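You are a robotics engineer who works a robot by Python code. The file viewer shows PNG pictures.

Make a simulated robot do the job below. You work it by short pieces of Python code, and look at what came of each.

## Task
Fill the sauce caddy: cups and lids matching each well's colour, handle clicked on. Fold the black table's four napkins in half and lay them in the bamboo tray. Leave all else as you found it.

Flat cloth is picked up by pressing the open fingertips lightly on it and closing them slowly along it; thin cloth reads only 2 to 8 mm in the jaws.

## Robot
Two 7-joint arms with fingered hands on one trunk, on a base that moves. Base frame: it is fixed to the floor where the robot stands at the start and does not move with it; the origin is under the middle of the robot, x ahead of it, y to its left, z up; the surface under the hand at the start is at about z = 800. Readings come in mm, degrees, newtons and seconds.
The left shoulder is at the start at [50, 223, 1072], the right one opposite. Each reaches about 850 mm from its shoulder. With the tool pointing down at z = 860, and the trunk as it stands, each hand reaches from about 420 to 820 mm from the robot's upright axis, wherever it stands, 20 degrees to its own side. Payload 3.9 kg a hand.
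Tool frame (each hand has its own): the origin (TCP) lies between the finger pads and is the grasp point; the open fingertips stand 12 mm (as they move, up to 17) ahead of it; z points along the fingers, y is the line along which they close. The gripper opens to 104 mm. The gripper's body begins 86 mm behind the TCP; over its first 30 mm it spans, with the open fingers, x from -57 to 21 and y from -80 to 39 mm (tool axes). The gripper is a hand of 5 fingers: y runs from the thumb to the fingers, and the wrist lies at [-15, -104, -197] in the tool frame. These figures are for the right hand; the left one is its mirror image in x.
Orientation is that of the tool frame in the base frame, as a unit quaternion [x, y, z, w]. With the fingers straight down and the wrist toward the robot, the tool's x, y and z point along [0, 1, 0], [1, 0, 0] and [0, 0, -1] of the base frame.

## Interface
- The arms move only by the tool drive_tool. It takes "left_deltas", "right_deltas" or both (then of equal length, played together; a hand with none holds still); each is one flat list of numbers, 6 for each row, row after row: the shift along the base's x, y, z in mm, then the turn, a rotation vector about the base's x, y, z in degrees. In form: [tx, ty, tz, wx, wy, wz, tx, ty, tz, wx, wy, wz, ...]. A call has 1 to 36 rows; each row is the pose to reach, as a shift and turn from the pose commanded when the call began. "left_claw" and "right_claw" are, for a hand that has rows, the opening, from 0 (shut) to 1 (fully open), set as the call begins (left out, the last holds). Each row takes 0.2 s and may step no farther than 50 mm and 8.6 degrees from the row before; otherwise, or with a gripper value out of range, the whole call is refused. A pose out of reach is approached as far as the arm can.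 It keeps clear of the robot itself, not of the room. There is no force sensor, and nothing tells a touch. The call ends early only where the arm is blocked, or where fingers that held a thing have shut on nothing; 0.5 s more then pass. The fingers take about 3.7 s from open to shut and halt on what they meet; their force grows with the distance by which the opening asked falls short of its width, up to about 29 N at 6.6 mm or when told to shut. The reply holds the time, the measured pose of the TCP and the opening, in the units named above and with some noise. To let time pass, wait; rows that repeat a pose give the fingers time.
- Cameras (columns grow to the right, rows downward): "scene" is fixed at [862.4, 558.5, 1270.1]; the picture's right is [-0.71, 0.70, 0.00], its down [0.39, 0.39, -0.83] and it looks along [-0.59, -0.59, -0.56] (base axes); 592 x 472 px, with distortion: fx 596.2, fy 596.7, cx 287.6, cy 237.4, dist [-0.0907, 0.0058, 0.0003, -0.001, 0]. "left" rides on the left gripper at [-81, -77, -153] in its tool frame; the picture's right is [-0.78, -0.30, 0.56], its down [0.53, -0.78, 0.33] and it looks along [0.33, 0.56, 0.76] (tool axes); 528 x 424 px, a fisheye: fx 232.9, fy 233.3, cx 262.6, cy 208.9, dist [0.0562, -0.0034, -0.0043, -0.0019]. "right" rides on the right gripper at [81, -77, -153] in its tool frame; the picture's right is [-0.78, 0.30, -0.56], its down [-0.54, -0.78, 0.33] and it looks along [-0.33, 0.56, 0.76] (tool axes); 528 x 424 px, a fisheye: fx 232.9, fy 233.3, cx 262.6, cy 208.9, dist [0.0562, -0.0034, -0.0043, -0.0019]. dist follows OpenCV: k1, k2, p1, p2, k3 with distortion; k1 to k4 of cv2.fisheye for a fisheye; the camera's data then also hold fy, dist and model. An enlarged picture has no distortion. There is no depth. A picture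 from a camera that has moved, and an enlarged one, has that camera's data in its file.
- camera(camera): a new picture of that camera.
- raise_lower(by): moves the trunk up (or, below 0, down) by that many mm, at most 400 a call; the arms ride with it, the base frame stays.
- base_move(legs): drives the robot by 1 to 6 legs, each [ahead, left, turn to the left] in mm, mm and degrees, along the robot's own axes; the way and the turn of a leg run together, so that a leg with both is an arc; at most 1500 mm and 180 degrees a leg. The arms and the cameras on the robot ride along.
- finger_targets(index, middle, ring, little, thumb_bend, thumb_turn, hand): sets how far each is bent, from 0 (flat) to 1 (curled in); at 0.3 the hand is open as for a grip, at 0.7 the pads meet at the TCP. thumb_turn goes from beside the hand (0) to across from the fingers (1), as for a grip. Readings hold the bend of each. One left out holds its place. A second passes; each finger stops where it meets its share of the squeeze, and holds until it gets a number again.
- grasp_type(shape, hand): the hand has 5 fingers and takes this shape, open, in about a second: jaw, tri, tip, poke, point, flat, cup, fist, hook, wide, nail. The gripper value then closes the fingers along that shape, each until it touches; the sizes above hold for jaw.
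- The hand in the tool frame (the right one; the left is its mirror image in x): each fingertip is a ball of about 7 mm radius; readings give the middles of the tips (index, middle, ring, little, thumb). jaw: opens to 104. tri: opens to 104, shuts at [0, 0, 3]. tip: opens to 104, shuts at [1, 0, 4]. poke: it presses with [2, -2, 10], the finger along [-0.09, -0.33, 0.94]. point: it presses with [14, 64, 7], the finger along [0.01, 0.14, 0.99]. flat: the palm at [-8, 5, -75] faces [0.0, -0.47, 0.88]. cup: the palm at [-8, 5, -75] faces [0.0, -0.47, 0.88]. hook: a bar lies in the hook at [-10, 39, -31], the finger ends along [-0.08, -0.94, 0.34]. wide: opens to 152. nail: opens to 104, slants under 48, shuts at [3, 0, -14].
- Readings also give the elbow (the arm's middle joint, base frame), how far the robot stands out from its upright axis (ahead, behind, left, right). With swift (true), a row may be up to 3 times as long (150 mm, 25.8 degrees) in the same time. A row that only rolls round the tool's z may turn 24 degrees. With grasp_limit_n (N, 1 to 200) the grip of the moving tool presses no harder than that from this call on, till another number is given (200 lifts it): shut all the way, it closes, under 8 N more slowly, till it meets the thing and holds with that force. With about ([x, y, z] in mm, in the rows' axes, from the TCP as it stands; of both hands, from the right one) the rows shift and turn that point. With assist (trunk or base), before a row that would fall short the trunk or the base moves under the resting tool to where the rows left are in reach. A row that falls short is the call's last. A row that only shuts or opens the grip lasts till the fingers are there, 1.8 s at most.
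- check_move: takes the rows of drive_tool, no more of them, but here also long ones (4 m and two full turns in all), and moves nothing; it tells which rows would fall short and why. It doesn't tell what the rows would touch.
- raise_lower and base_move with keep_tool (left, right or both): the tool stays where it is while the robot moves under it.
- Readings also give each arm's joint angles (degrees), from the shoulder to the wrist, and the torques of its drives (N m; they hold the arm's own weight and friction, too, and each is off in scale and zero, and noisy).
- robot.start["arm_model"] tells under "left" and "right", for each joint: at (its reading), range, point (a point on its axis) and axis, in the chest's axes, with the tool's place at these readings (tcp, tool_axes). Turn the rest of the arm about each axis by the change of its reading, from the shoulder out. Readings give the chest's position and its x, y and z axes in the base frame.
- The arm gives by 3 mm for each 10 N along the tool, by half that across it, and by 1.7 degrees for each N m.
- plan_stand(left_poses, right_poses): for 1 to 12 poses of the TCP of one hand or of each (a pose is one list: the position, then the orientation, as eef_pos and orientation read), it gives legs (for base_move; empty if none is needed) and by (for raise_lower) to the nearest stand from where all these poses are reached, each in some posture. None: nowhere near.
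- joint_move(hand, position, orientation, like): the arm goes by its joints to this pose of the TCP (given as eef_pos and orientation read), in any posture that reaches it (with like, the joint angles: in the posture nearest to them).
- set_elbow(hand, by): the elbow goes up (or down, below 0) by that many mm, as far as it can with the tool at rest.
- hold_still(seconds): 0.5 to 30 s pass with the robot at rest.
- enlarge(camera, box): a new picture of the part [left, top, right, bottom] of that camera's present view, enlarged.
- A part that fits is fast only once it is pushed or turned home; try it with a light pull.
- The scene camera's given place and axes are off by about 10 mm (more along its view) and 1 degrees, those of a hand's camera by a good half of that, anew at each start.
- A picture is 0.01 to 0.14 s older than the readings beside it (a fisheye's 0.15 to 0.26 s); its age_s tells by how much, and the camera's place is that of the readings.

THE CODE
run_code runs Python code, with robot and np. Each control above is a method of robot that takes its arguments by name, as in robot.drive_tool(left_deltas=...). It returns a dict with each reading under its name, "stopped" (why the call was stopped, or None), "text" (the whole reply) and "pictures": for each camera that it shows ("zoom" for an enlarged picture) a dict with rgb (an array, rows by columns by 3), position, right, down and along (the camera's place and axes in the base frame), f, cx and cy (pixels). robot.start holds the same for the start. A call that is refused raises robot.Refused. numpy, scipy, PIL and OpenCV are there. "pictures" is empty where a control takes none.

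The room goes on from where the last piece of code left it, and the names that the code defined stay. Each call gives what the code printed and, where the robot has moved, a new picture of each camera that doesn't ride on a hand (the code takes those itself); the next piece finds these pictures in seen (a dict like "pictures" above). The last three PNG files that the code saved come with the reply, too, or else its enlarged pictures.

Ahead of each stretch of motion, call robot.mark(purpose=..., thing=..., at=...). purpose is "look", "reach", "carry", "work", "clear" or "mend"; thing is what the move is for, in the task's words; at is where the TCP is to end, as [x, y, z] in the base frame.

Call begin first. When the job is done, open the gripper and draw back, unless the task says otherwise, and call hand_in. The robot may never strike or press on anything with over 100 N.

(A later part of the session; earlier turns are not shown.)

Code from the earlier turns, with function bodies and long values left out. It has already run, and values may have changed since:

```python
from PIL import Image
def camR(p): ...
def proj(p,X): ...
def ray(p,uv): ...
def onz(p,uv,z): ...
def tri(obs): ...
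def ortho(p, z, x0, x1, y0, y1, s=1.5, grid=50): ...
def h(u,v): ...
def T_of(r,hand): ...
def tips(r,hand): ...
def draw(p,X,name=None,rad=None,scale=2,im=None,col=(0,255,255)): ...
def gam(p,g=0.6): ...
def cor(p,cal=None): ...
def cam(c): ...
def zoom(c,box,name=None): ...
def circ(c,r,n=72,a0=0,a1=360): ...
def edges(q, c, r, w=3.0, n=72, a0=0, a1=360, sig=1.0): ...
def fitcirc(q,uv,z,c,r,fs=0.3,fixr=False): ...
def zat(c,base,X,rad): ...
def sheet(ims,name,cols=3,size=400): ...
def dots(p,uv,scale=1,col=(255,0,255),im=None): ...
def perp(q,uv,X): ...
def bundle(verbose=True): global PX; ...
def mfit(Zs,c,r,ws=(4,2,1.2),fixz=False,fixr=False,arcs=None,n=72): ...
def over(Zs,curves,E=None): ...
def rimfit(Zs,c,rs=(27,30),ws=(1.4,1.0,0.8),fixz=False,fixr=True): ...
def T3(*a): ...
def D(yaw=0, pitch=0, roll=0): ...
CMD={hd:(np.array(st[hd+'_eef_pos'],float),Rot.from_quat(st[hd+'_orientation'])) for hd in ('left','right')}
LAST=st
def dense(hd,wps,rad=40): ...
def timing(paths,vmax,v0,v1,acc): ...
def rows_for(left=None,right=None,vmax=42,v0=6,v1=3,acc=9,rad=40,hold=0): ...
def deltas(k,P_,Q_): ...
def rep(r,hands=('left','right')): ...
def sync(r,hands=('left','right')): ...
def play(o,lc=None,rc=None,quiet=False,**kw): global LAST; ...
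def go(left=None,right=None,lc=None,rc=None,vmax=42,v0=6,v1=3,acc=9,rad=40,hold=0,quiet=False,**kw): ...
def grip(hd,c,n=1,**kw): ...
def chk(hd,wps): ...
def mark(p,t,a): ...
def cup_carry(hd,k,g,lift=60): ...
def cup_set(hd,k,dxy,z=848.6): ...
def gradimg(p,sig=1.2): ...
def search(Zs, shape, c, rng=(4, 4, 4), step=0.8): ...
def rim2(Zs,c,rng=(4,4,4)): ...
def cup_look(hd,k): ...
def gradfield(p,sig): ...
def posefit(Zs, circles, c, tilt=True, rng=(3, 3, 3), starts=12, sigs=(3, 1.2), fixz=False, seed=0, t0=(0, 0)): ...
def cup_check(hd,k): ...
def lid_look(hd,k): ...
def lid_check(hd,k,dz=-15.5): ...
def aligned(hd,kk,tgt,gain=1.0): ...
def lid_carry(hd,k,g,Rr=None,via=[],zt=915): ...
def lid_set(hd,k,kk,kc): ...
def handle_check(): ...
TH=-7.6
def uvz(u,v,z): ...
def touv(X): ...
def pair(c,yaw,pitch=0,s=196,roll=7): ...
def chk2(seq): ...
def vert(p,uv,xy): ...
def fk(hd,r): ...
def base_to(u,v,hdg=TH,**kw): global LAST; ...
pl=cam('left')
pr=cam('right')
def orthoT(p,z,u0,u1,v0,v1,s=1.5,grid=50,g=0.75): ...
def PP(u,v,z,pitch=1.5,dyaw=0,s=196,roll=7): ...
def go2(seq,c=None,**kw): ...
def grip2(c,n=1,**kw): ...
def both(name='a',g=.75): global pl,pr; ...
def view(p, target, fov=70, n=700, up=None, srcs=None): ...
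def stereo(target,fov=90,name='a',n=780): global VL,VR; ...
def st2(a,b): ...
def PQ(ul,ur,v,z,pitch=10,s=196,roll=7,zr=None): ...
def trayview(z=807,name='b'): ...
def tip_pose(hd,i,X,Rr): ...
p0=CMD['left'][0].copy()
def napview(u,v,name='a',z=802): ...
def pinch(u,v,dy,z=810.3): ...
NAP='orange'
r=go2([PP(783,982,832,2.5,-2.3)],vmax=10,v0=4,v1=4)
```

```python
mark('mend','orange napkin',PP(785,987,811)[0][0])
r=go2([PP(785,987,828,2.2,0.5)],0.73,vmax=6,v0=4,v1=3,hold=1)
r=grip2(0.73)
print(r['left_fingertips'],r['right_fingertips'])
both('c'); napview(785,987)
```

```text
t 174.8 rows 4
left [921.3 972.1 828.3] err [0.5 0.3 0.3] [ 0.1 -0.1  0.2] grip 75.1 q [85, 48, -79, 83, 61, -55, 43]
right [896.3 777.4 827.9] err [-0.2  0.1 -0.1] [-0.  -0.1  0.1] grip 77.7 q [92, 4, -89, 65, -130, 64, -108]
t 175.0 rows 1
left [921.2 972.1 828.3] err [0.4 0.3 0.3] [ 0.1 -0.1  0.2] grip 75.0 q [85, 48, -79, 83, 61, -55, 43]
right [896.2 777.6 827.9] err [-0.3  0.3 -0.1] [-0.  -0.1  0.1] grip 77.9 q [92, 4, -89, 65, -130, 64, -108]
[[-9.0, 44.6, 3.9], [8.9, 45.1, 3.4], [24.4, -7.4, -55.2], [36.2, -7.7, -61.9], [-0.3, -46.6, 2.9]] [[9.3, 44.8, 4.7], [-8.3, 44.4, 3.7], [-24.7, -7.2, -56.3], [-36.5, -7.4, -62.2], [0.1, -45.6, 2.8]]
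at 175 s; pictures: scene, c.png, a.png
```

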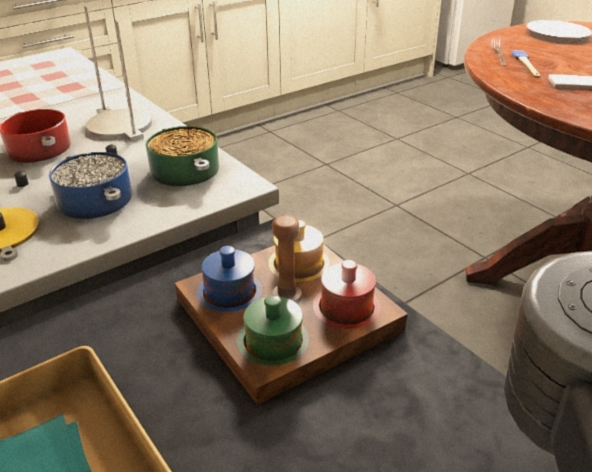

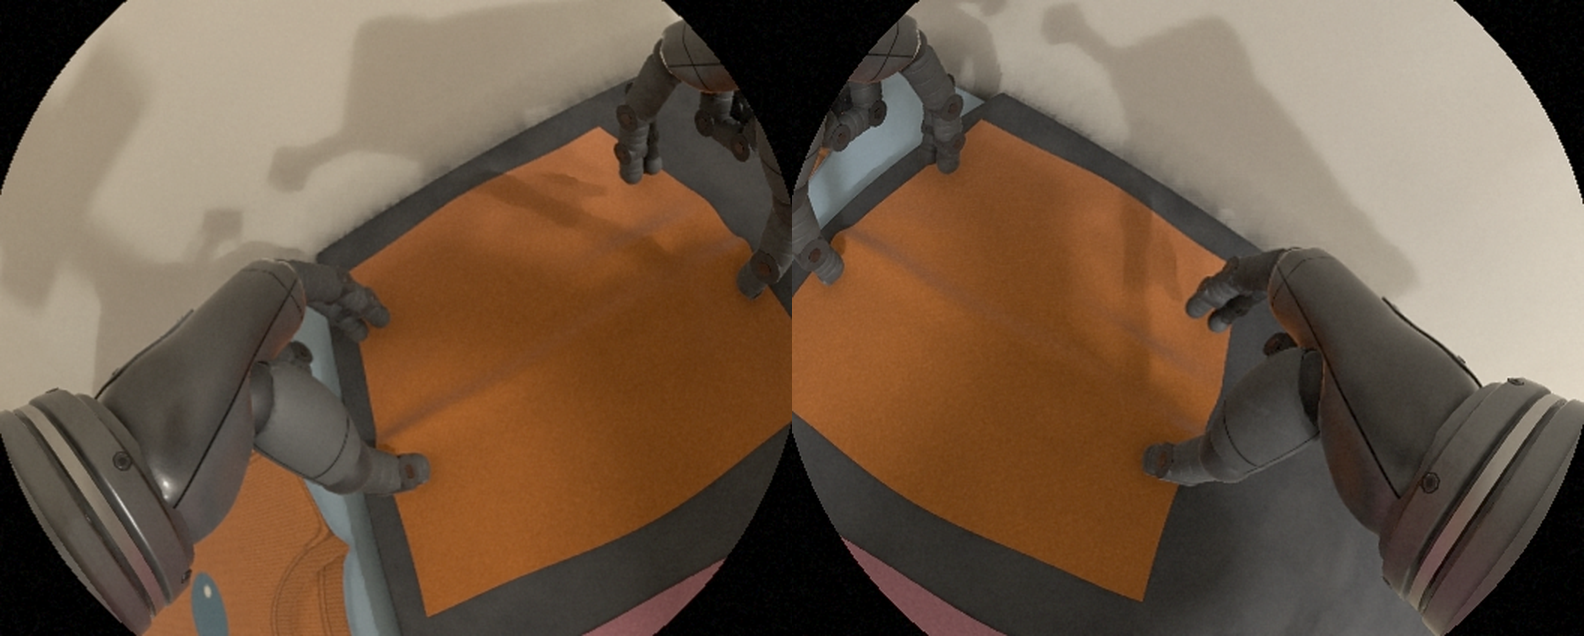

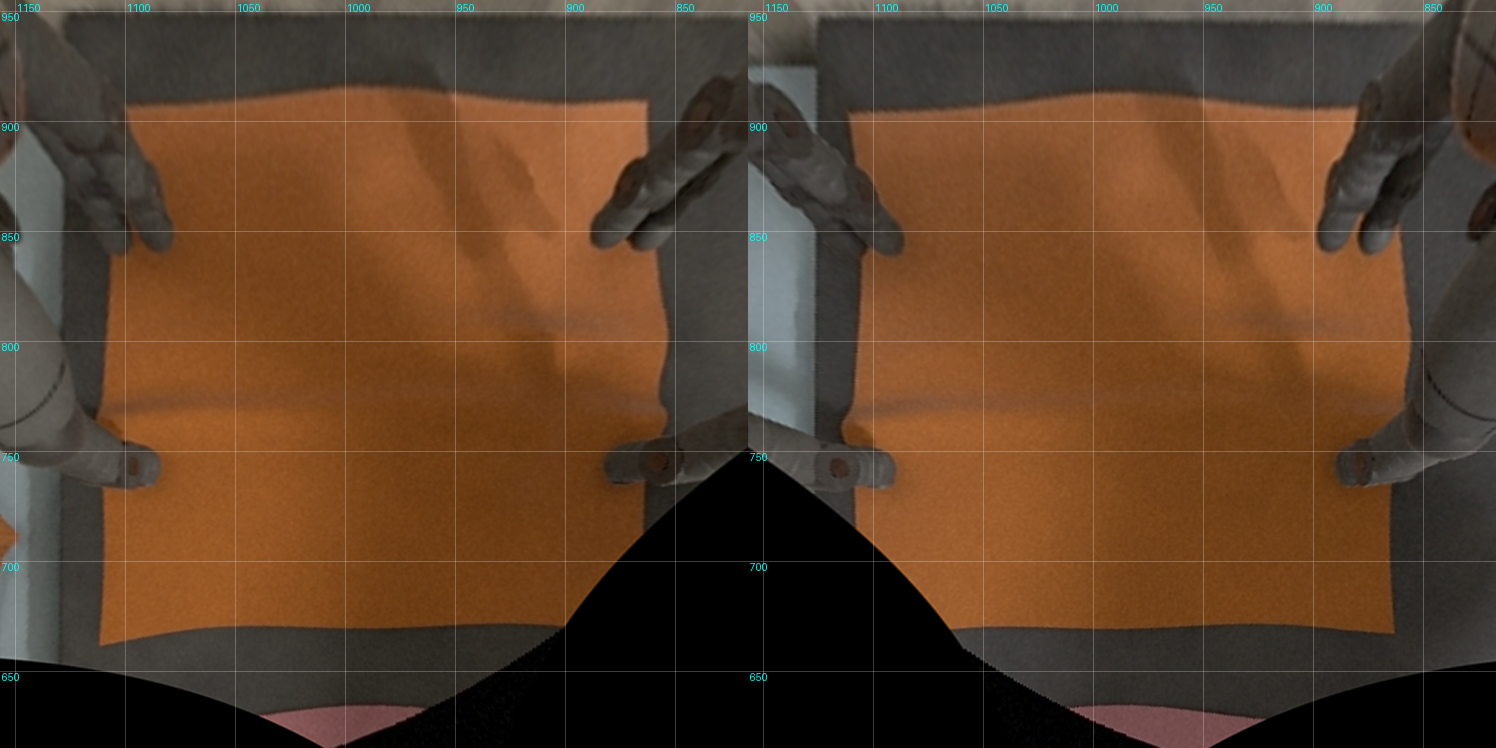

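```python
def tipsuv():
    for hd in ('left','right'):
        T=tips(LAST,hd); print(hd,np.c_[touv(T),T[:,2]].round(1)[[0,1,4]].tolist())
NU,NV,NY=783.5,984,0.9
r=go2([PP(NU,NV,810,0.9,NY)],vmax=10,v1=2); tipsuv()
mark('work','orange napkin',PP(NU,NV,809,0.9,NY)[0][0])
r=grip2(0.38,grasp_limit_n=29); tipsuv()
both('c'); napview(785,987)
```

```text
t 176.1 rows 3
left [918.5 969.1 812.7] err [0.3 0.  2.7] [ 0.  -0.5  0.3] grip 74.9 q [84, 48, -79, 82, 61, -55, 44]
right [895.5 775.  811.9] err [0.2 0.6 1.9] [ 0.1 -0.4  0.2] grip 77.9 q [90, 4, -90, 64, -129, 63, -110]
left [[827.1, 1073.6, 811.0], [827.9, 1091.4, 808.6], [735.8, 1080.5, 808.7]]
right [[829.8, 897.3, 809.4], [831.2, 878.4, 808.0], [739.6, 886.2, 808.1]]
clock: 178.5
left_eef_pos: [918.3, 969.2, 812.3]
left_orientation: [0.745, 0.664, -0.038, 0.046]
left_grip_width: 11.7
left_shape: tri
left_bend: [0.7, 0.67, 0.98, 0.99, 0.66, 1.0]
left_fingertips: [[-8.4, 6.8, 2.6], [8.4, 12.8, 3.8], [25.1, -5.5, -60.3], [36.8, -6.2, -66.3], [0.0, -12.8, 1.2]]
left_joint angles: [83.9, 47.4, -79.2, 82.2, 60.8, -55.0, 43.5]
left_joint torques: [14.89, 2.73, 6.9, 0.49, -0.34, 0.36, 0.09]
left_elbow: [573.0, 1203.0, 1016.0]
right_eef_pos: [895.7, 774.5, 811.9]
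right_orientation: [0.744, 0.665, 0.053, -0.035]
right_grip_width: 47.6
right_shape: tri
right_bend: [0.55, 0.49, 0.95, 0.97, 0.51, 1.0]
right_fingertips: [[8.9, 27.0, 3.8], [-8.0, 34.0, 3.0], [-24.7, -7.2, -56.3], [-36.5, -7.4, -62.2], [0.7, -31.0, 1.5]]
right_joint angles: [90.6, 4.0, -89.7, 63.5, -129.0, 63.0, -109.8]
right_joint torques: [16.3, -0.71, 5.05, -0.63, -0.45, -0.23, 0.38]
right_elbow: [581.0, 520.0, 1027.0]
left joints allow a turn about the tool's z of: [80.0, -110.0]
right joints allow a turn about the tool's z of: [50.0, -40.0]
trunk travel left (down, up): [-192.0, 199.0]
robot x, y, heading: [239.1, 791.7, -7.1]
stands out: [720.0, 420.0, 520.0, 290.0]
chest position: [250.9, 791.6, 1075.1]
chest axes: [[0.9814, -0.1268, -0.1441], [0.1279, 0.9918, -0.0014], [0.1431, -0.017, 0.9896]]
stopped in row 1 (right hand): the held thing left the tool; the commanded pose is now the measured one
left [918.3 969.2 812.3] err [0.1 0.1 2.3] [ 0.2 -0.2  0.2] grip 11.7 q [84, 47, -79, 82, 61, -55, 44]
right [895.7 774.5 811.9] err [0.4 0.1 1.9] [ 0.2 -0.2  0.2] grip 47.6 q [91, 4, -90, 64, -129, 63, -110]
STOPPED: stopped in row 1 (right hand): the held thing left the tool; the commanded pose is now the measured one
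Traceback (most recent call last):
  File "code72", line 8, in <module>
    r=grip2(0.38,grasp_limit_n=29); tipsuv()
  File "code53", line 7, in grip2
    return play(o,c,c,**kw)
  File "code14", line 61, in play
    print(r['text']); rep(r,o); sync(r,o); raise RuntimeError('stopped')
                                           ^^^^^^^^^^^^^^^^^^^^^^^^^^^^^
RuntimeError: stopped
at 179 s; pictures: scene
```

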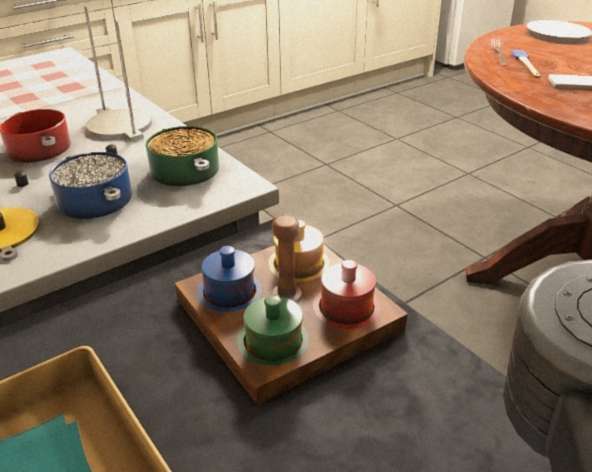

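```python
tipsuv(); both('c'); napview(785,987); stereo(uvz(785,985,815),95,'b')
```

```text
left [[789.0, 1073.6, 810.8], [794.8, 1090.3, 807.8], [769.3, 1081.8, 810.9]]
right [[812.3, 896.0, 809.7], [819.6, 879.3, 808.5], [754.4, 886.4, 809.9]]
at 179 s; pictures: c.png, a.png, b.png
```

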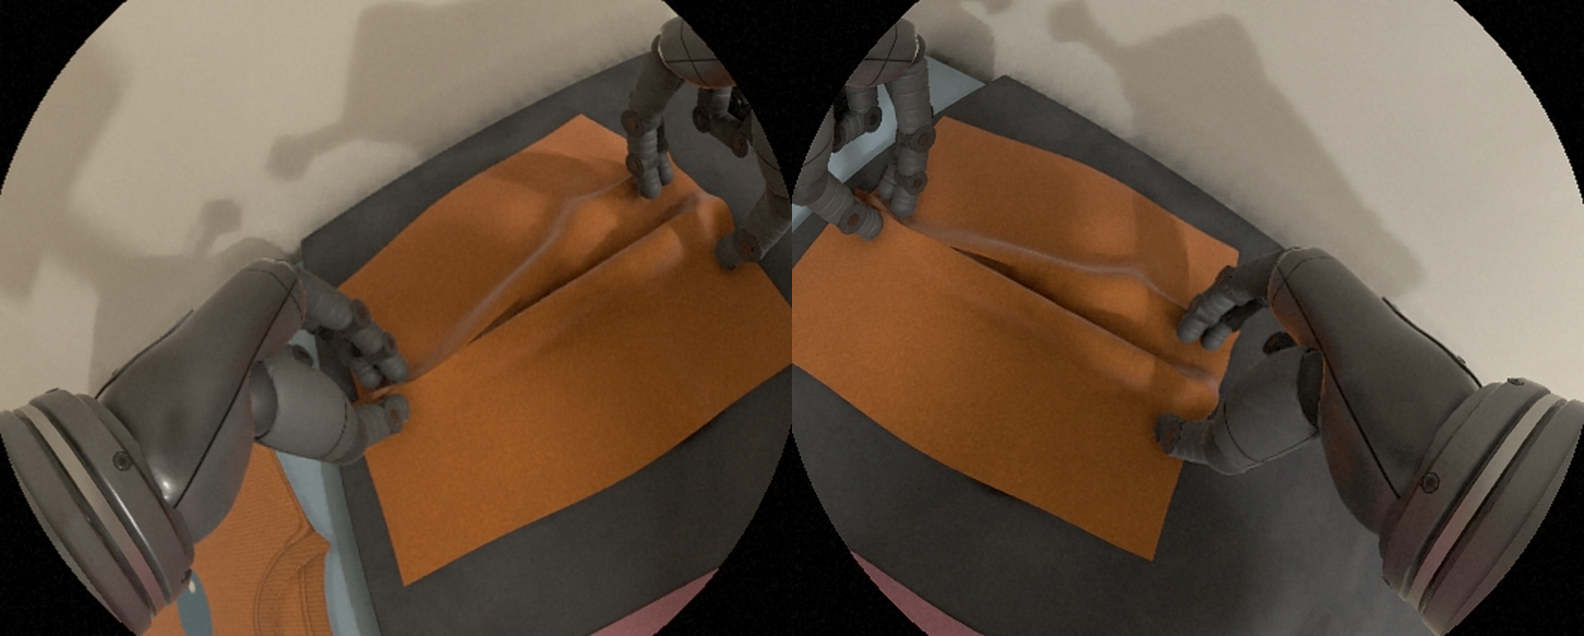

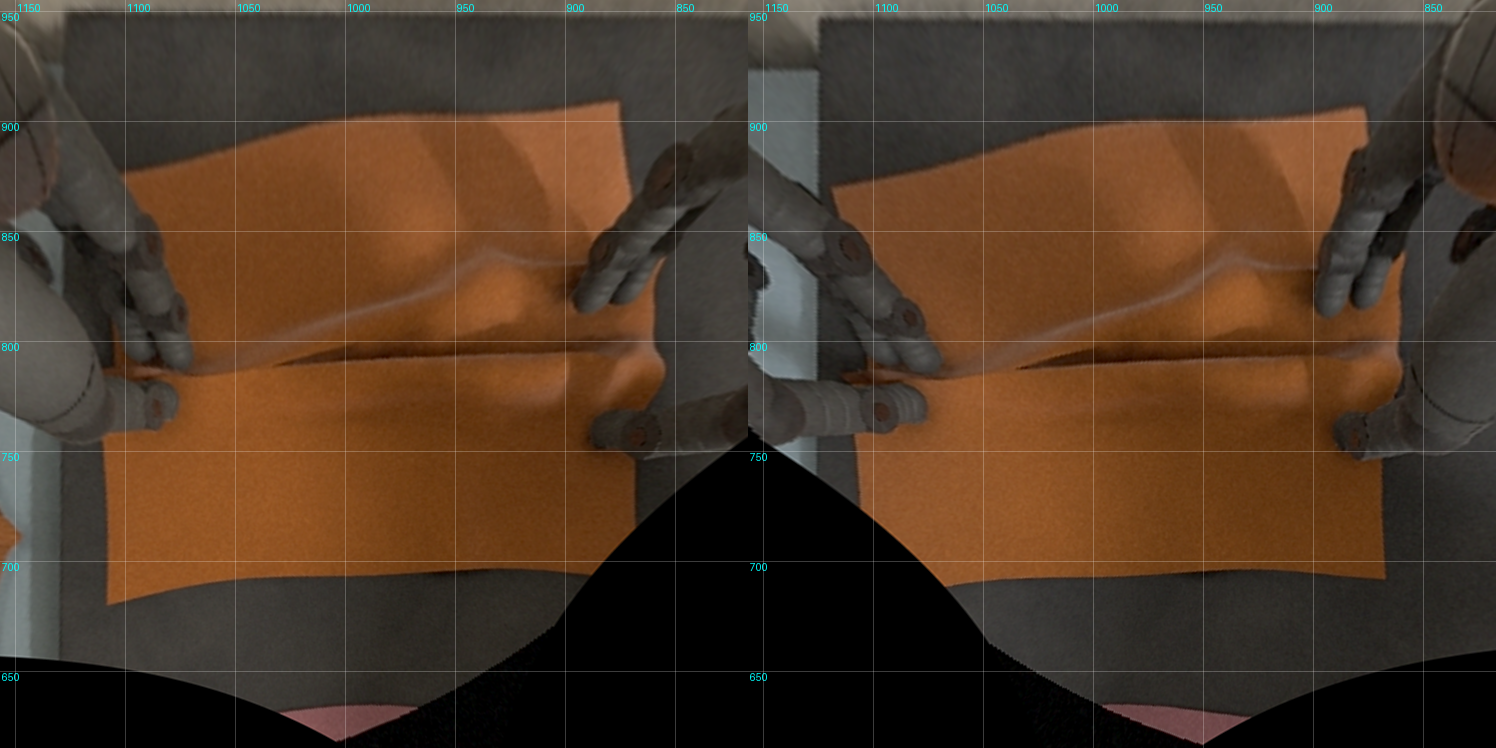

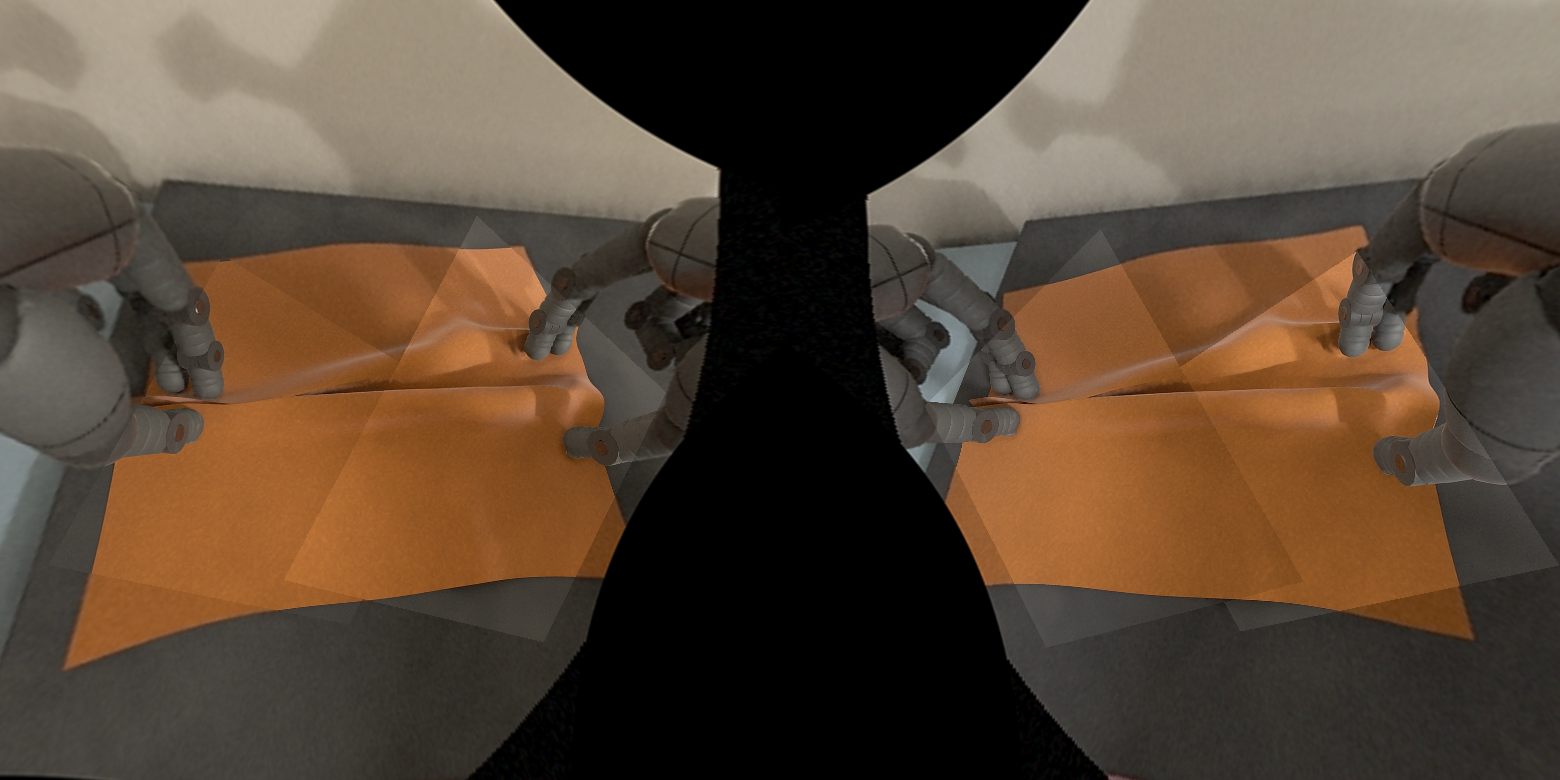

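```python
ims=[]
for c,p,X in (('left',pl,uvz(781,1085,810)),('right',pr,uvz(781,1085,810)),('left',pl,uvz(790,885,810)),('right',pr,uvz(790,885,810))):
    z=zat(c,p,X,42); v=view(p,X,32 if (c=='left')==(X[1]>900) else 26,600,srcs=[z]); ims.append(Image.fromarray(v['rgb']))
sheet(ims,'a',2,600)
```

```text
at 179 s; pictures: a.png
```

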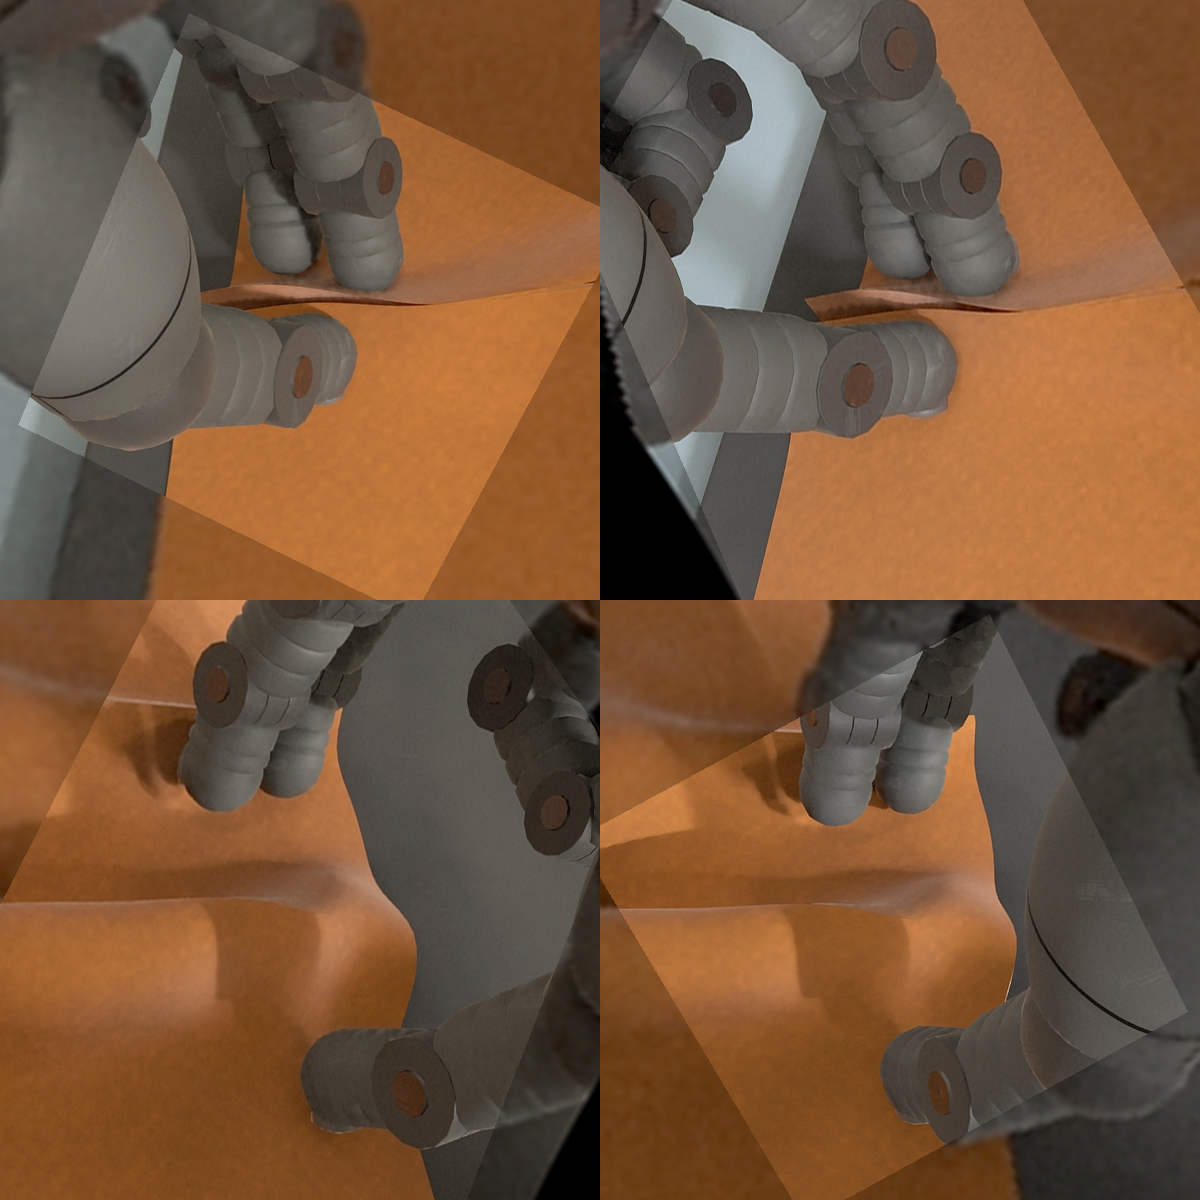

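```python
Lp=PP(NU,NV,811.5,0.9,NY)[0]
Ra=PP(NU,NV,822,0.6,NY)[1]; Rb=PP(NU+20,NV,822,0.6,NY)[1]; Rc=PP(NU+20,NV,809.5,0.6,NY)[1]
go(left=[Lp],right=[Ra,Rb,Rc],lc=0.0,rc=0.56,vmax=7,v0=5,v1=2,rad=7,grasp_limit_n=22); tipsuv()
both('c'); napview(785,987)
```

```text
t 180.8 rows 6
left [918.3 969.1 812.2] err [0.1 0.  0.7] [ 0.1 -0.2  0.2] grip 3.2 q [84, 47, -79, 82, 61, -55, 43]
right [915.7 772.1 812.2] err [0.6 0.3 2.7] [-0.3 -0.4  0.2] grip 57.1 q [91, 1, -89, 56, -127, 61, -115]
left [[788.6, 1072.4, 809.6], [788.9, 1090.7, 808.9], [777.1, 1080.8, 811.4]]
right [[841.1, 896.1, 810.3], [842.3, 879.8, 809.3], [768.4, 886.4, 808.6]]
at 181 s; pictures: scene, c.png, a.png
```

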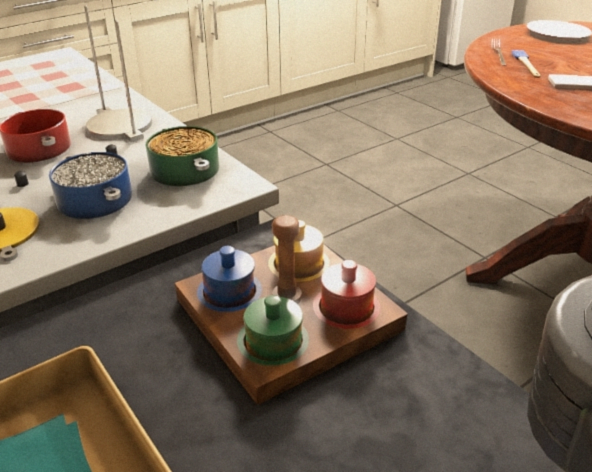

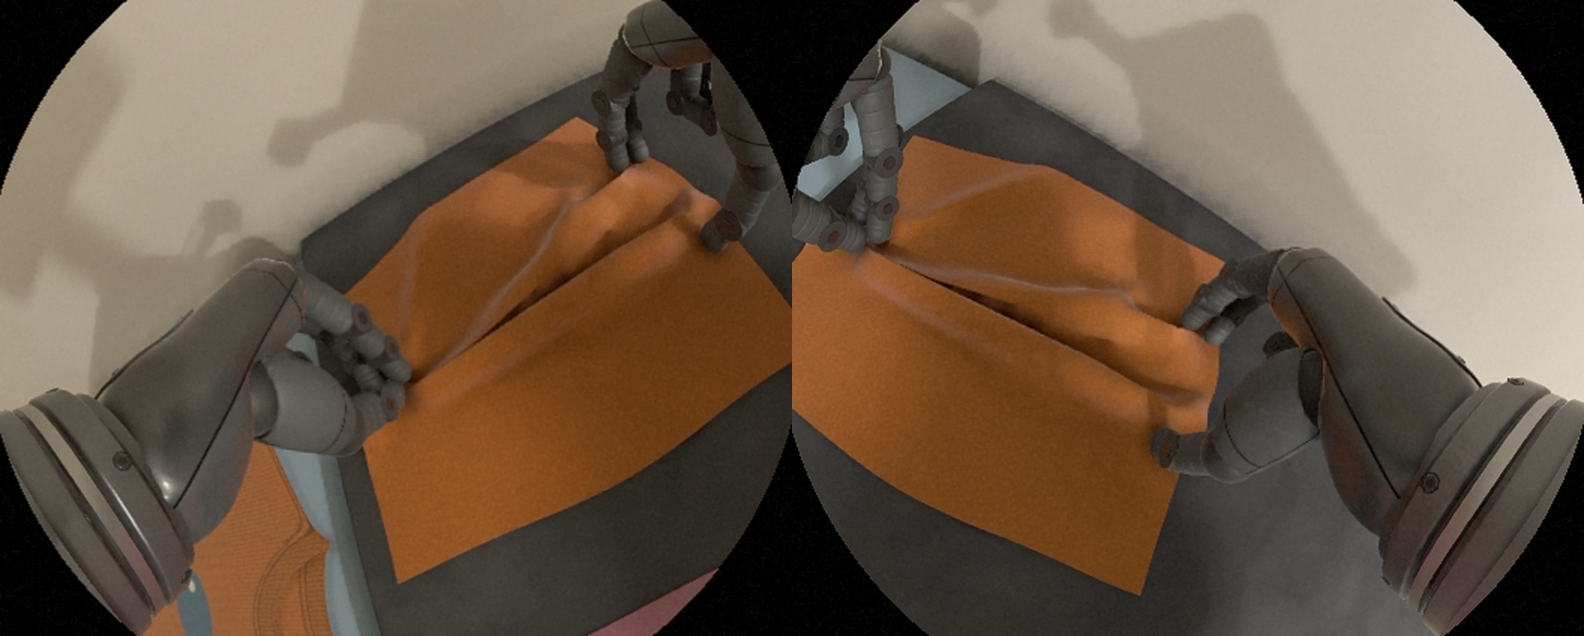

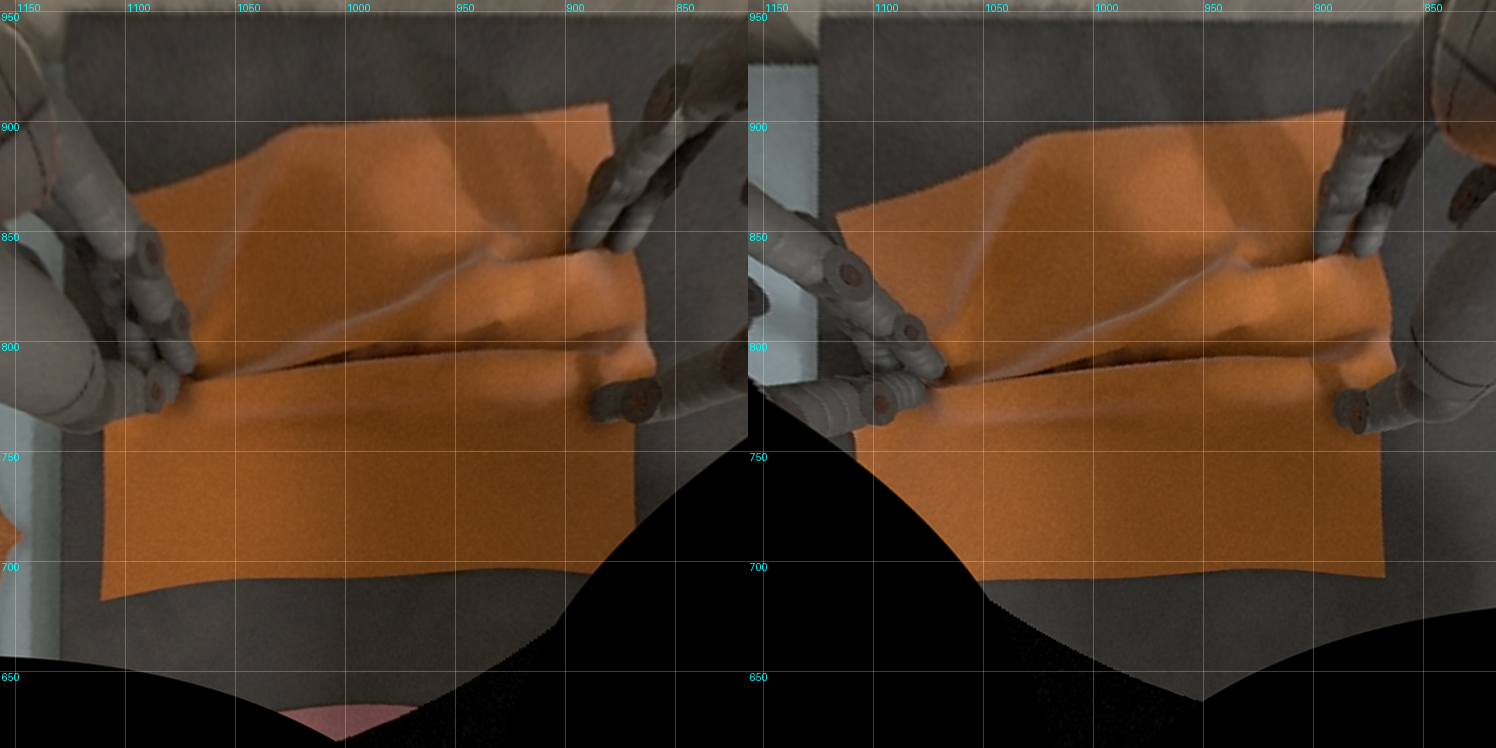

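```python
def safe(f,*a,**k):
    try: return f(*a,**k)
    except RuntimeError: return LAST
mark('mend','orange napkin',PP(NU+20,NV,810,0.6,NY)[0][0])
Lq=PP(NU+19,NV,810,0.6,NY)[0]
r=safe(go,left=[Lq],lc=0.40,vmax=3,v0=3,v1=3); tipsuv()
both('c'); napview(785,987)
```

```text
t 182.8 rows 7
left [936.8 966.6 811.3] err [-0.2  0.   1.3] [-0.2 -0.2  0.2] grip 27.9 q [84, 44, -78, 76, 63, -54, 40]
left [[822.1, 1073.8, 809.1], [820.4, 1090.8, 808.4], [784.8, 1080.2, 810.4]]
right [[841.0, 896.0, 811.4], [841.7, 878.5, 808.8], [768.2, 886.9, 809.3]]
at 183 s; pictures: scene, c.png, a.png
```

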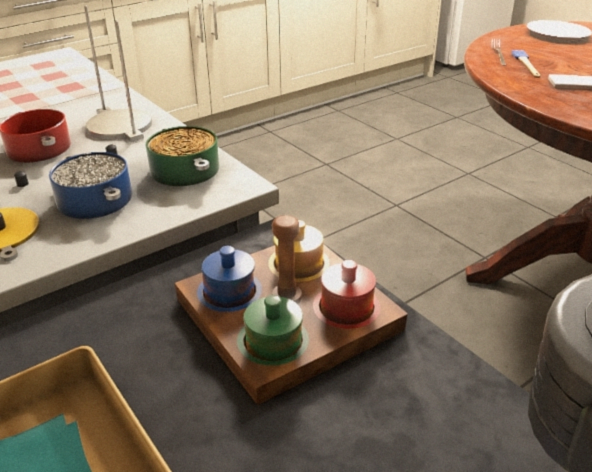

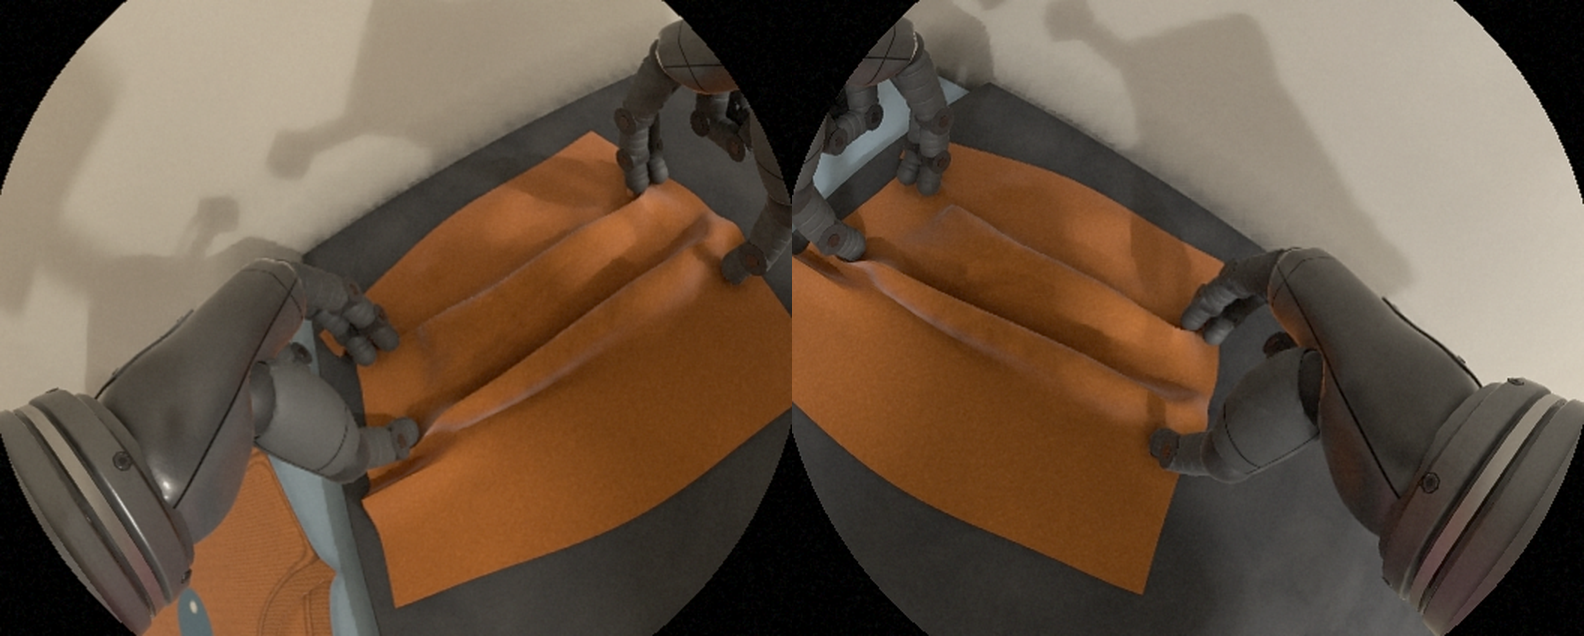

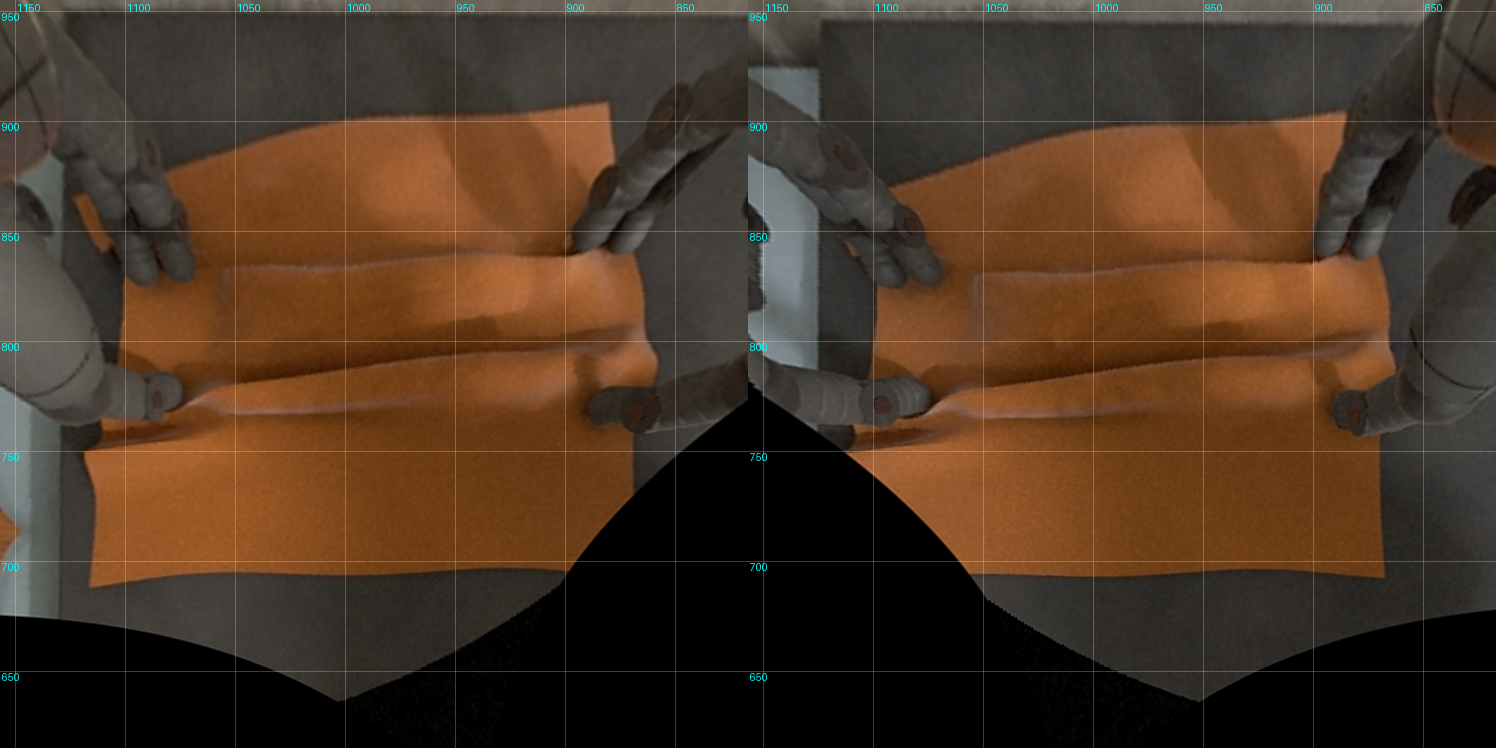

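```python
def PS(ul,vl,ur,vr,z,pitch,roll,dy=None,zr=None):
    if dy is None: dy=np.degrees(np.arctan2(ur-ul,vl-vr))
    return ((uvz(ul,vl,z),D(TH+dy,pitch,-roll)),(uvz(ur,vr,z if zr is None else zr),D(TH+dy,pitch,roll)))
up=lambda dz:tuple((CMD[hd][0]+[0,0,dz],CMD[hd][1]) for hd in ('left','right'))
r=safe(go2,[up(16)],vmax=10,v0=6,v1=8,quiet=True)
r=safe(go2,[PS(772,1058,791,886,836,3.3,11.5)],0.36,vmax=10,v0=8,v1=3,hold=1); tipsuv()
both('c'); napview(785,987); stereo(uvz(785,975,810),85,'b')
```

```text
t 186.3 rows 6
left [905.1 946.5 835.9] err [-0.  -0.1 -0.1] [-0.3  0.1  0.1] grip 36.8 q [83, 49, -76, 90, 55, -57, 56]
right [901.4 773.4 835.5] err [ 0.2 -0.2 -0.5] [-0.  -0.1 -0. ] grip 37.2 q [91, 8, -88, 67, -127, 57, -114]
left [[799.0, 1050.9, 836.1], [797.8, 1069.1, 831.3], [745.2, 1054.6, 831.6]]
right [[816.2, 898.5, 834.8], [817.6, 880.0, 831.6], [765.5, 883.5, 831.7]]
at 186 s; pictures: scene, c.png, a.png, b.png
```

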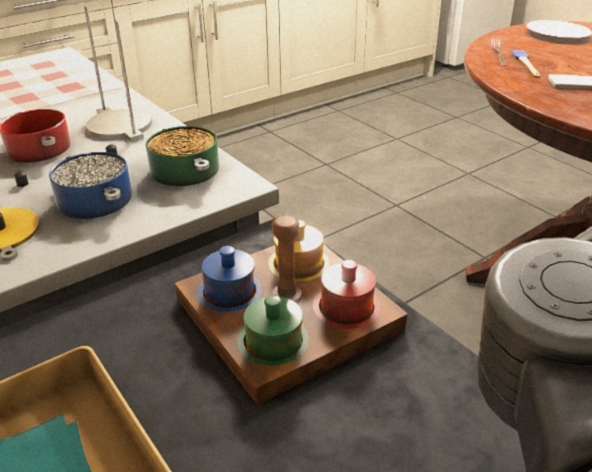

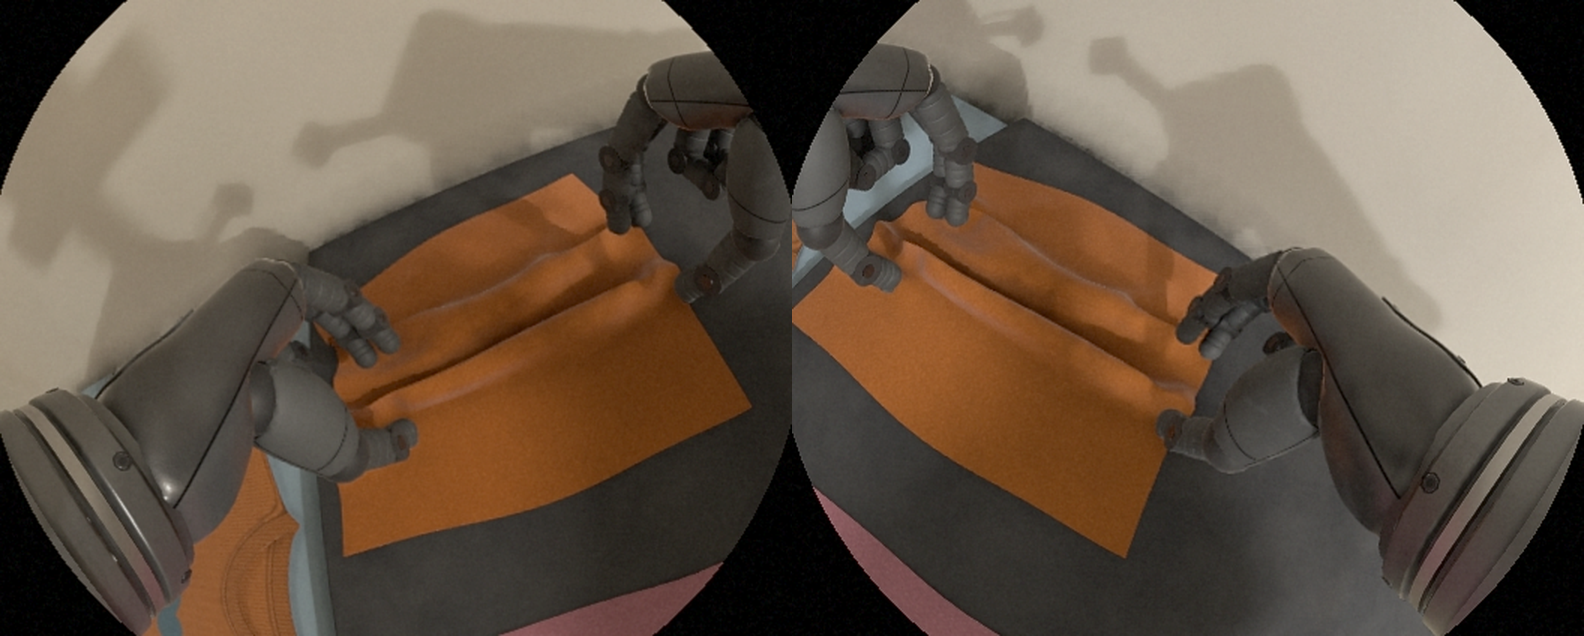

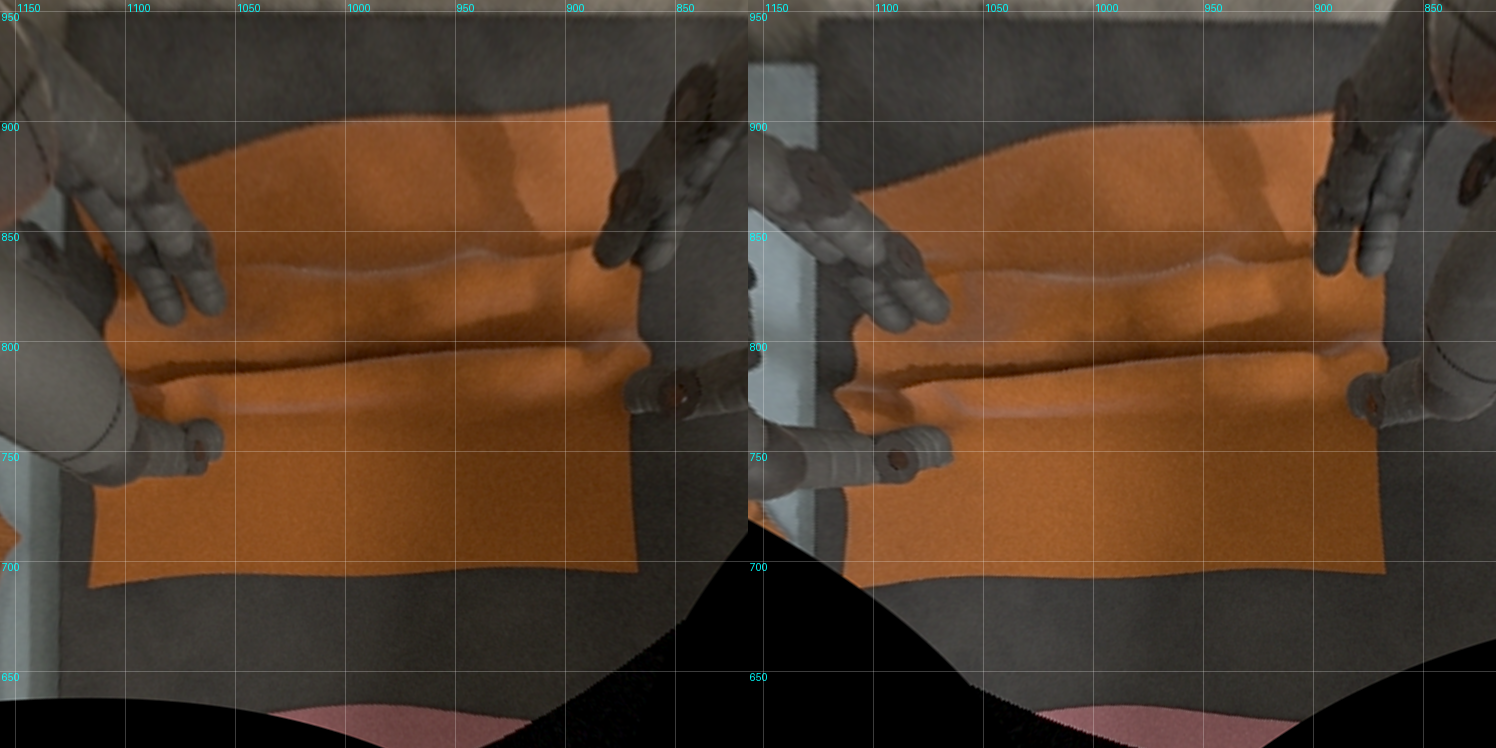

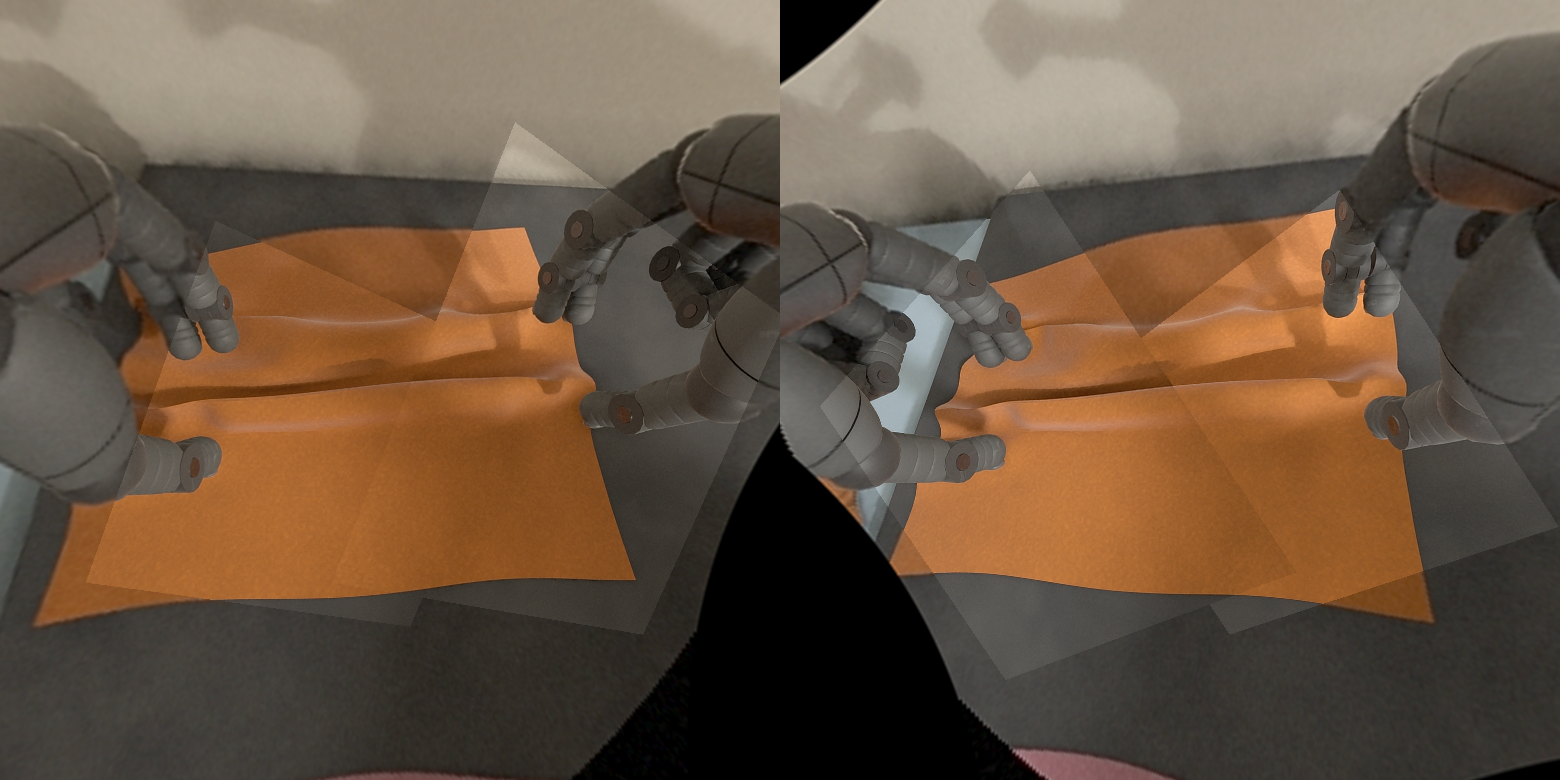

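```python
mark('reach','orange napkin',uvz(778,1064,811))
r=safe(go2,[PS(778,1064,791,890,811.5,3.3,11.5)],vmax=10,v0=5,v1=2); tipsuv()
mark('work','orange napkin',uvz(778,1064,811))
r=safe(grip2,0.0,grasp_limit_n=22); tipsuv()
both('c'); napview(785,987)
```

```text
t 187.5 rows 4
left [911.  951.2 813.9] err [-0.9 -0.6  2.4] [-0.2  0.1 -0.1] grip 37.4 q [82, 48, -78, 86, 57, -52, 52]
right [900.9 777.6 813.3] err [-0.9  0.   1.8] [-0.   0.   0.1] grip 37.3 q [89, 6, -89, 65, -129, 57, -111]
left [[803.9, 1055.3, 814.0], [803.4, 1073.5, 809.3], [750.6, 1059.7, 809.9]]
right [[815.6, 901.7, 812.5], [816.3, 883.2, 809.3], [764.4, 888.4, 809.6]]
t 190.5 rows 1
left [912.3 950.2 813.5] err [ 0.4 -1.6  2. ] [-0.3 -0.1 -0.2] grip 0.0 q [82, 48, -78, 86, 57, -52, 52]
right [902.  779.2 814.1] err [0.2 1.6 2.6] [ 0.  -0.2  0.2] grip 0.0 q [89, 6, -89, 65, -130, 57, -111]
left [[779.4, 1053.1, 812.3], [776.9, 1069.4, 809.2], [768.2, 1059.7, 810.4]]
right [[791.7, 900.6, 812.6], [797.5, 884.5, 807.8], [785.7, 890.1, 809.7]]
at 191 s; pictures: scene, c.png, a.png
```

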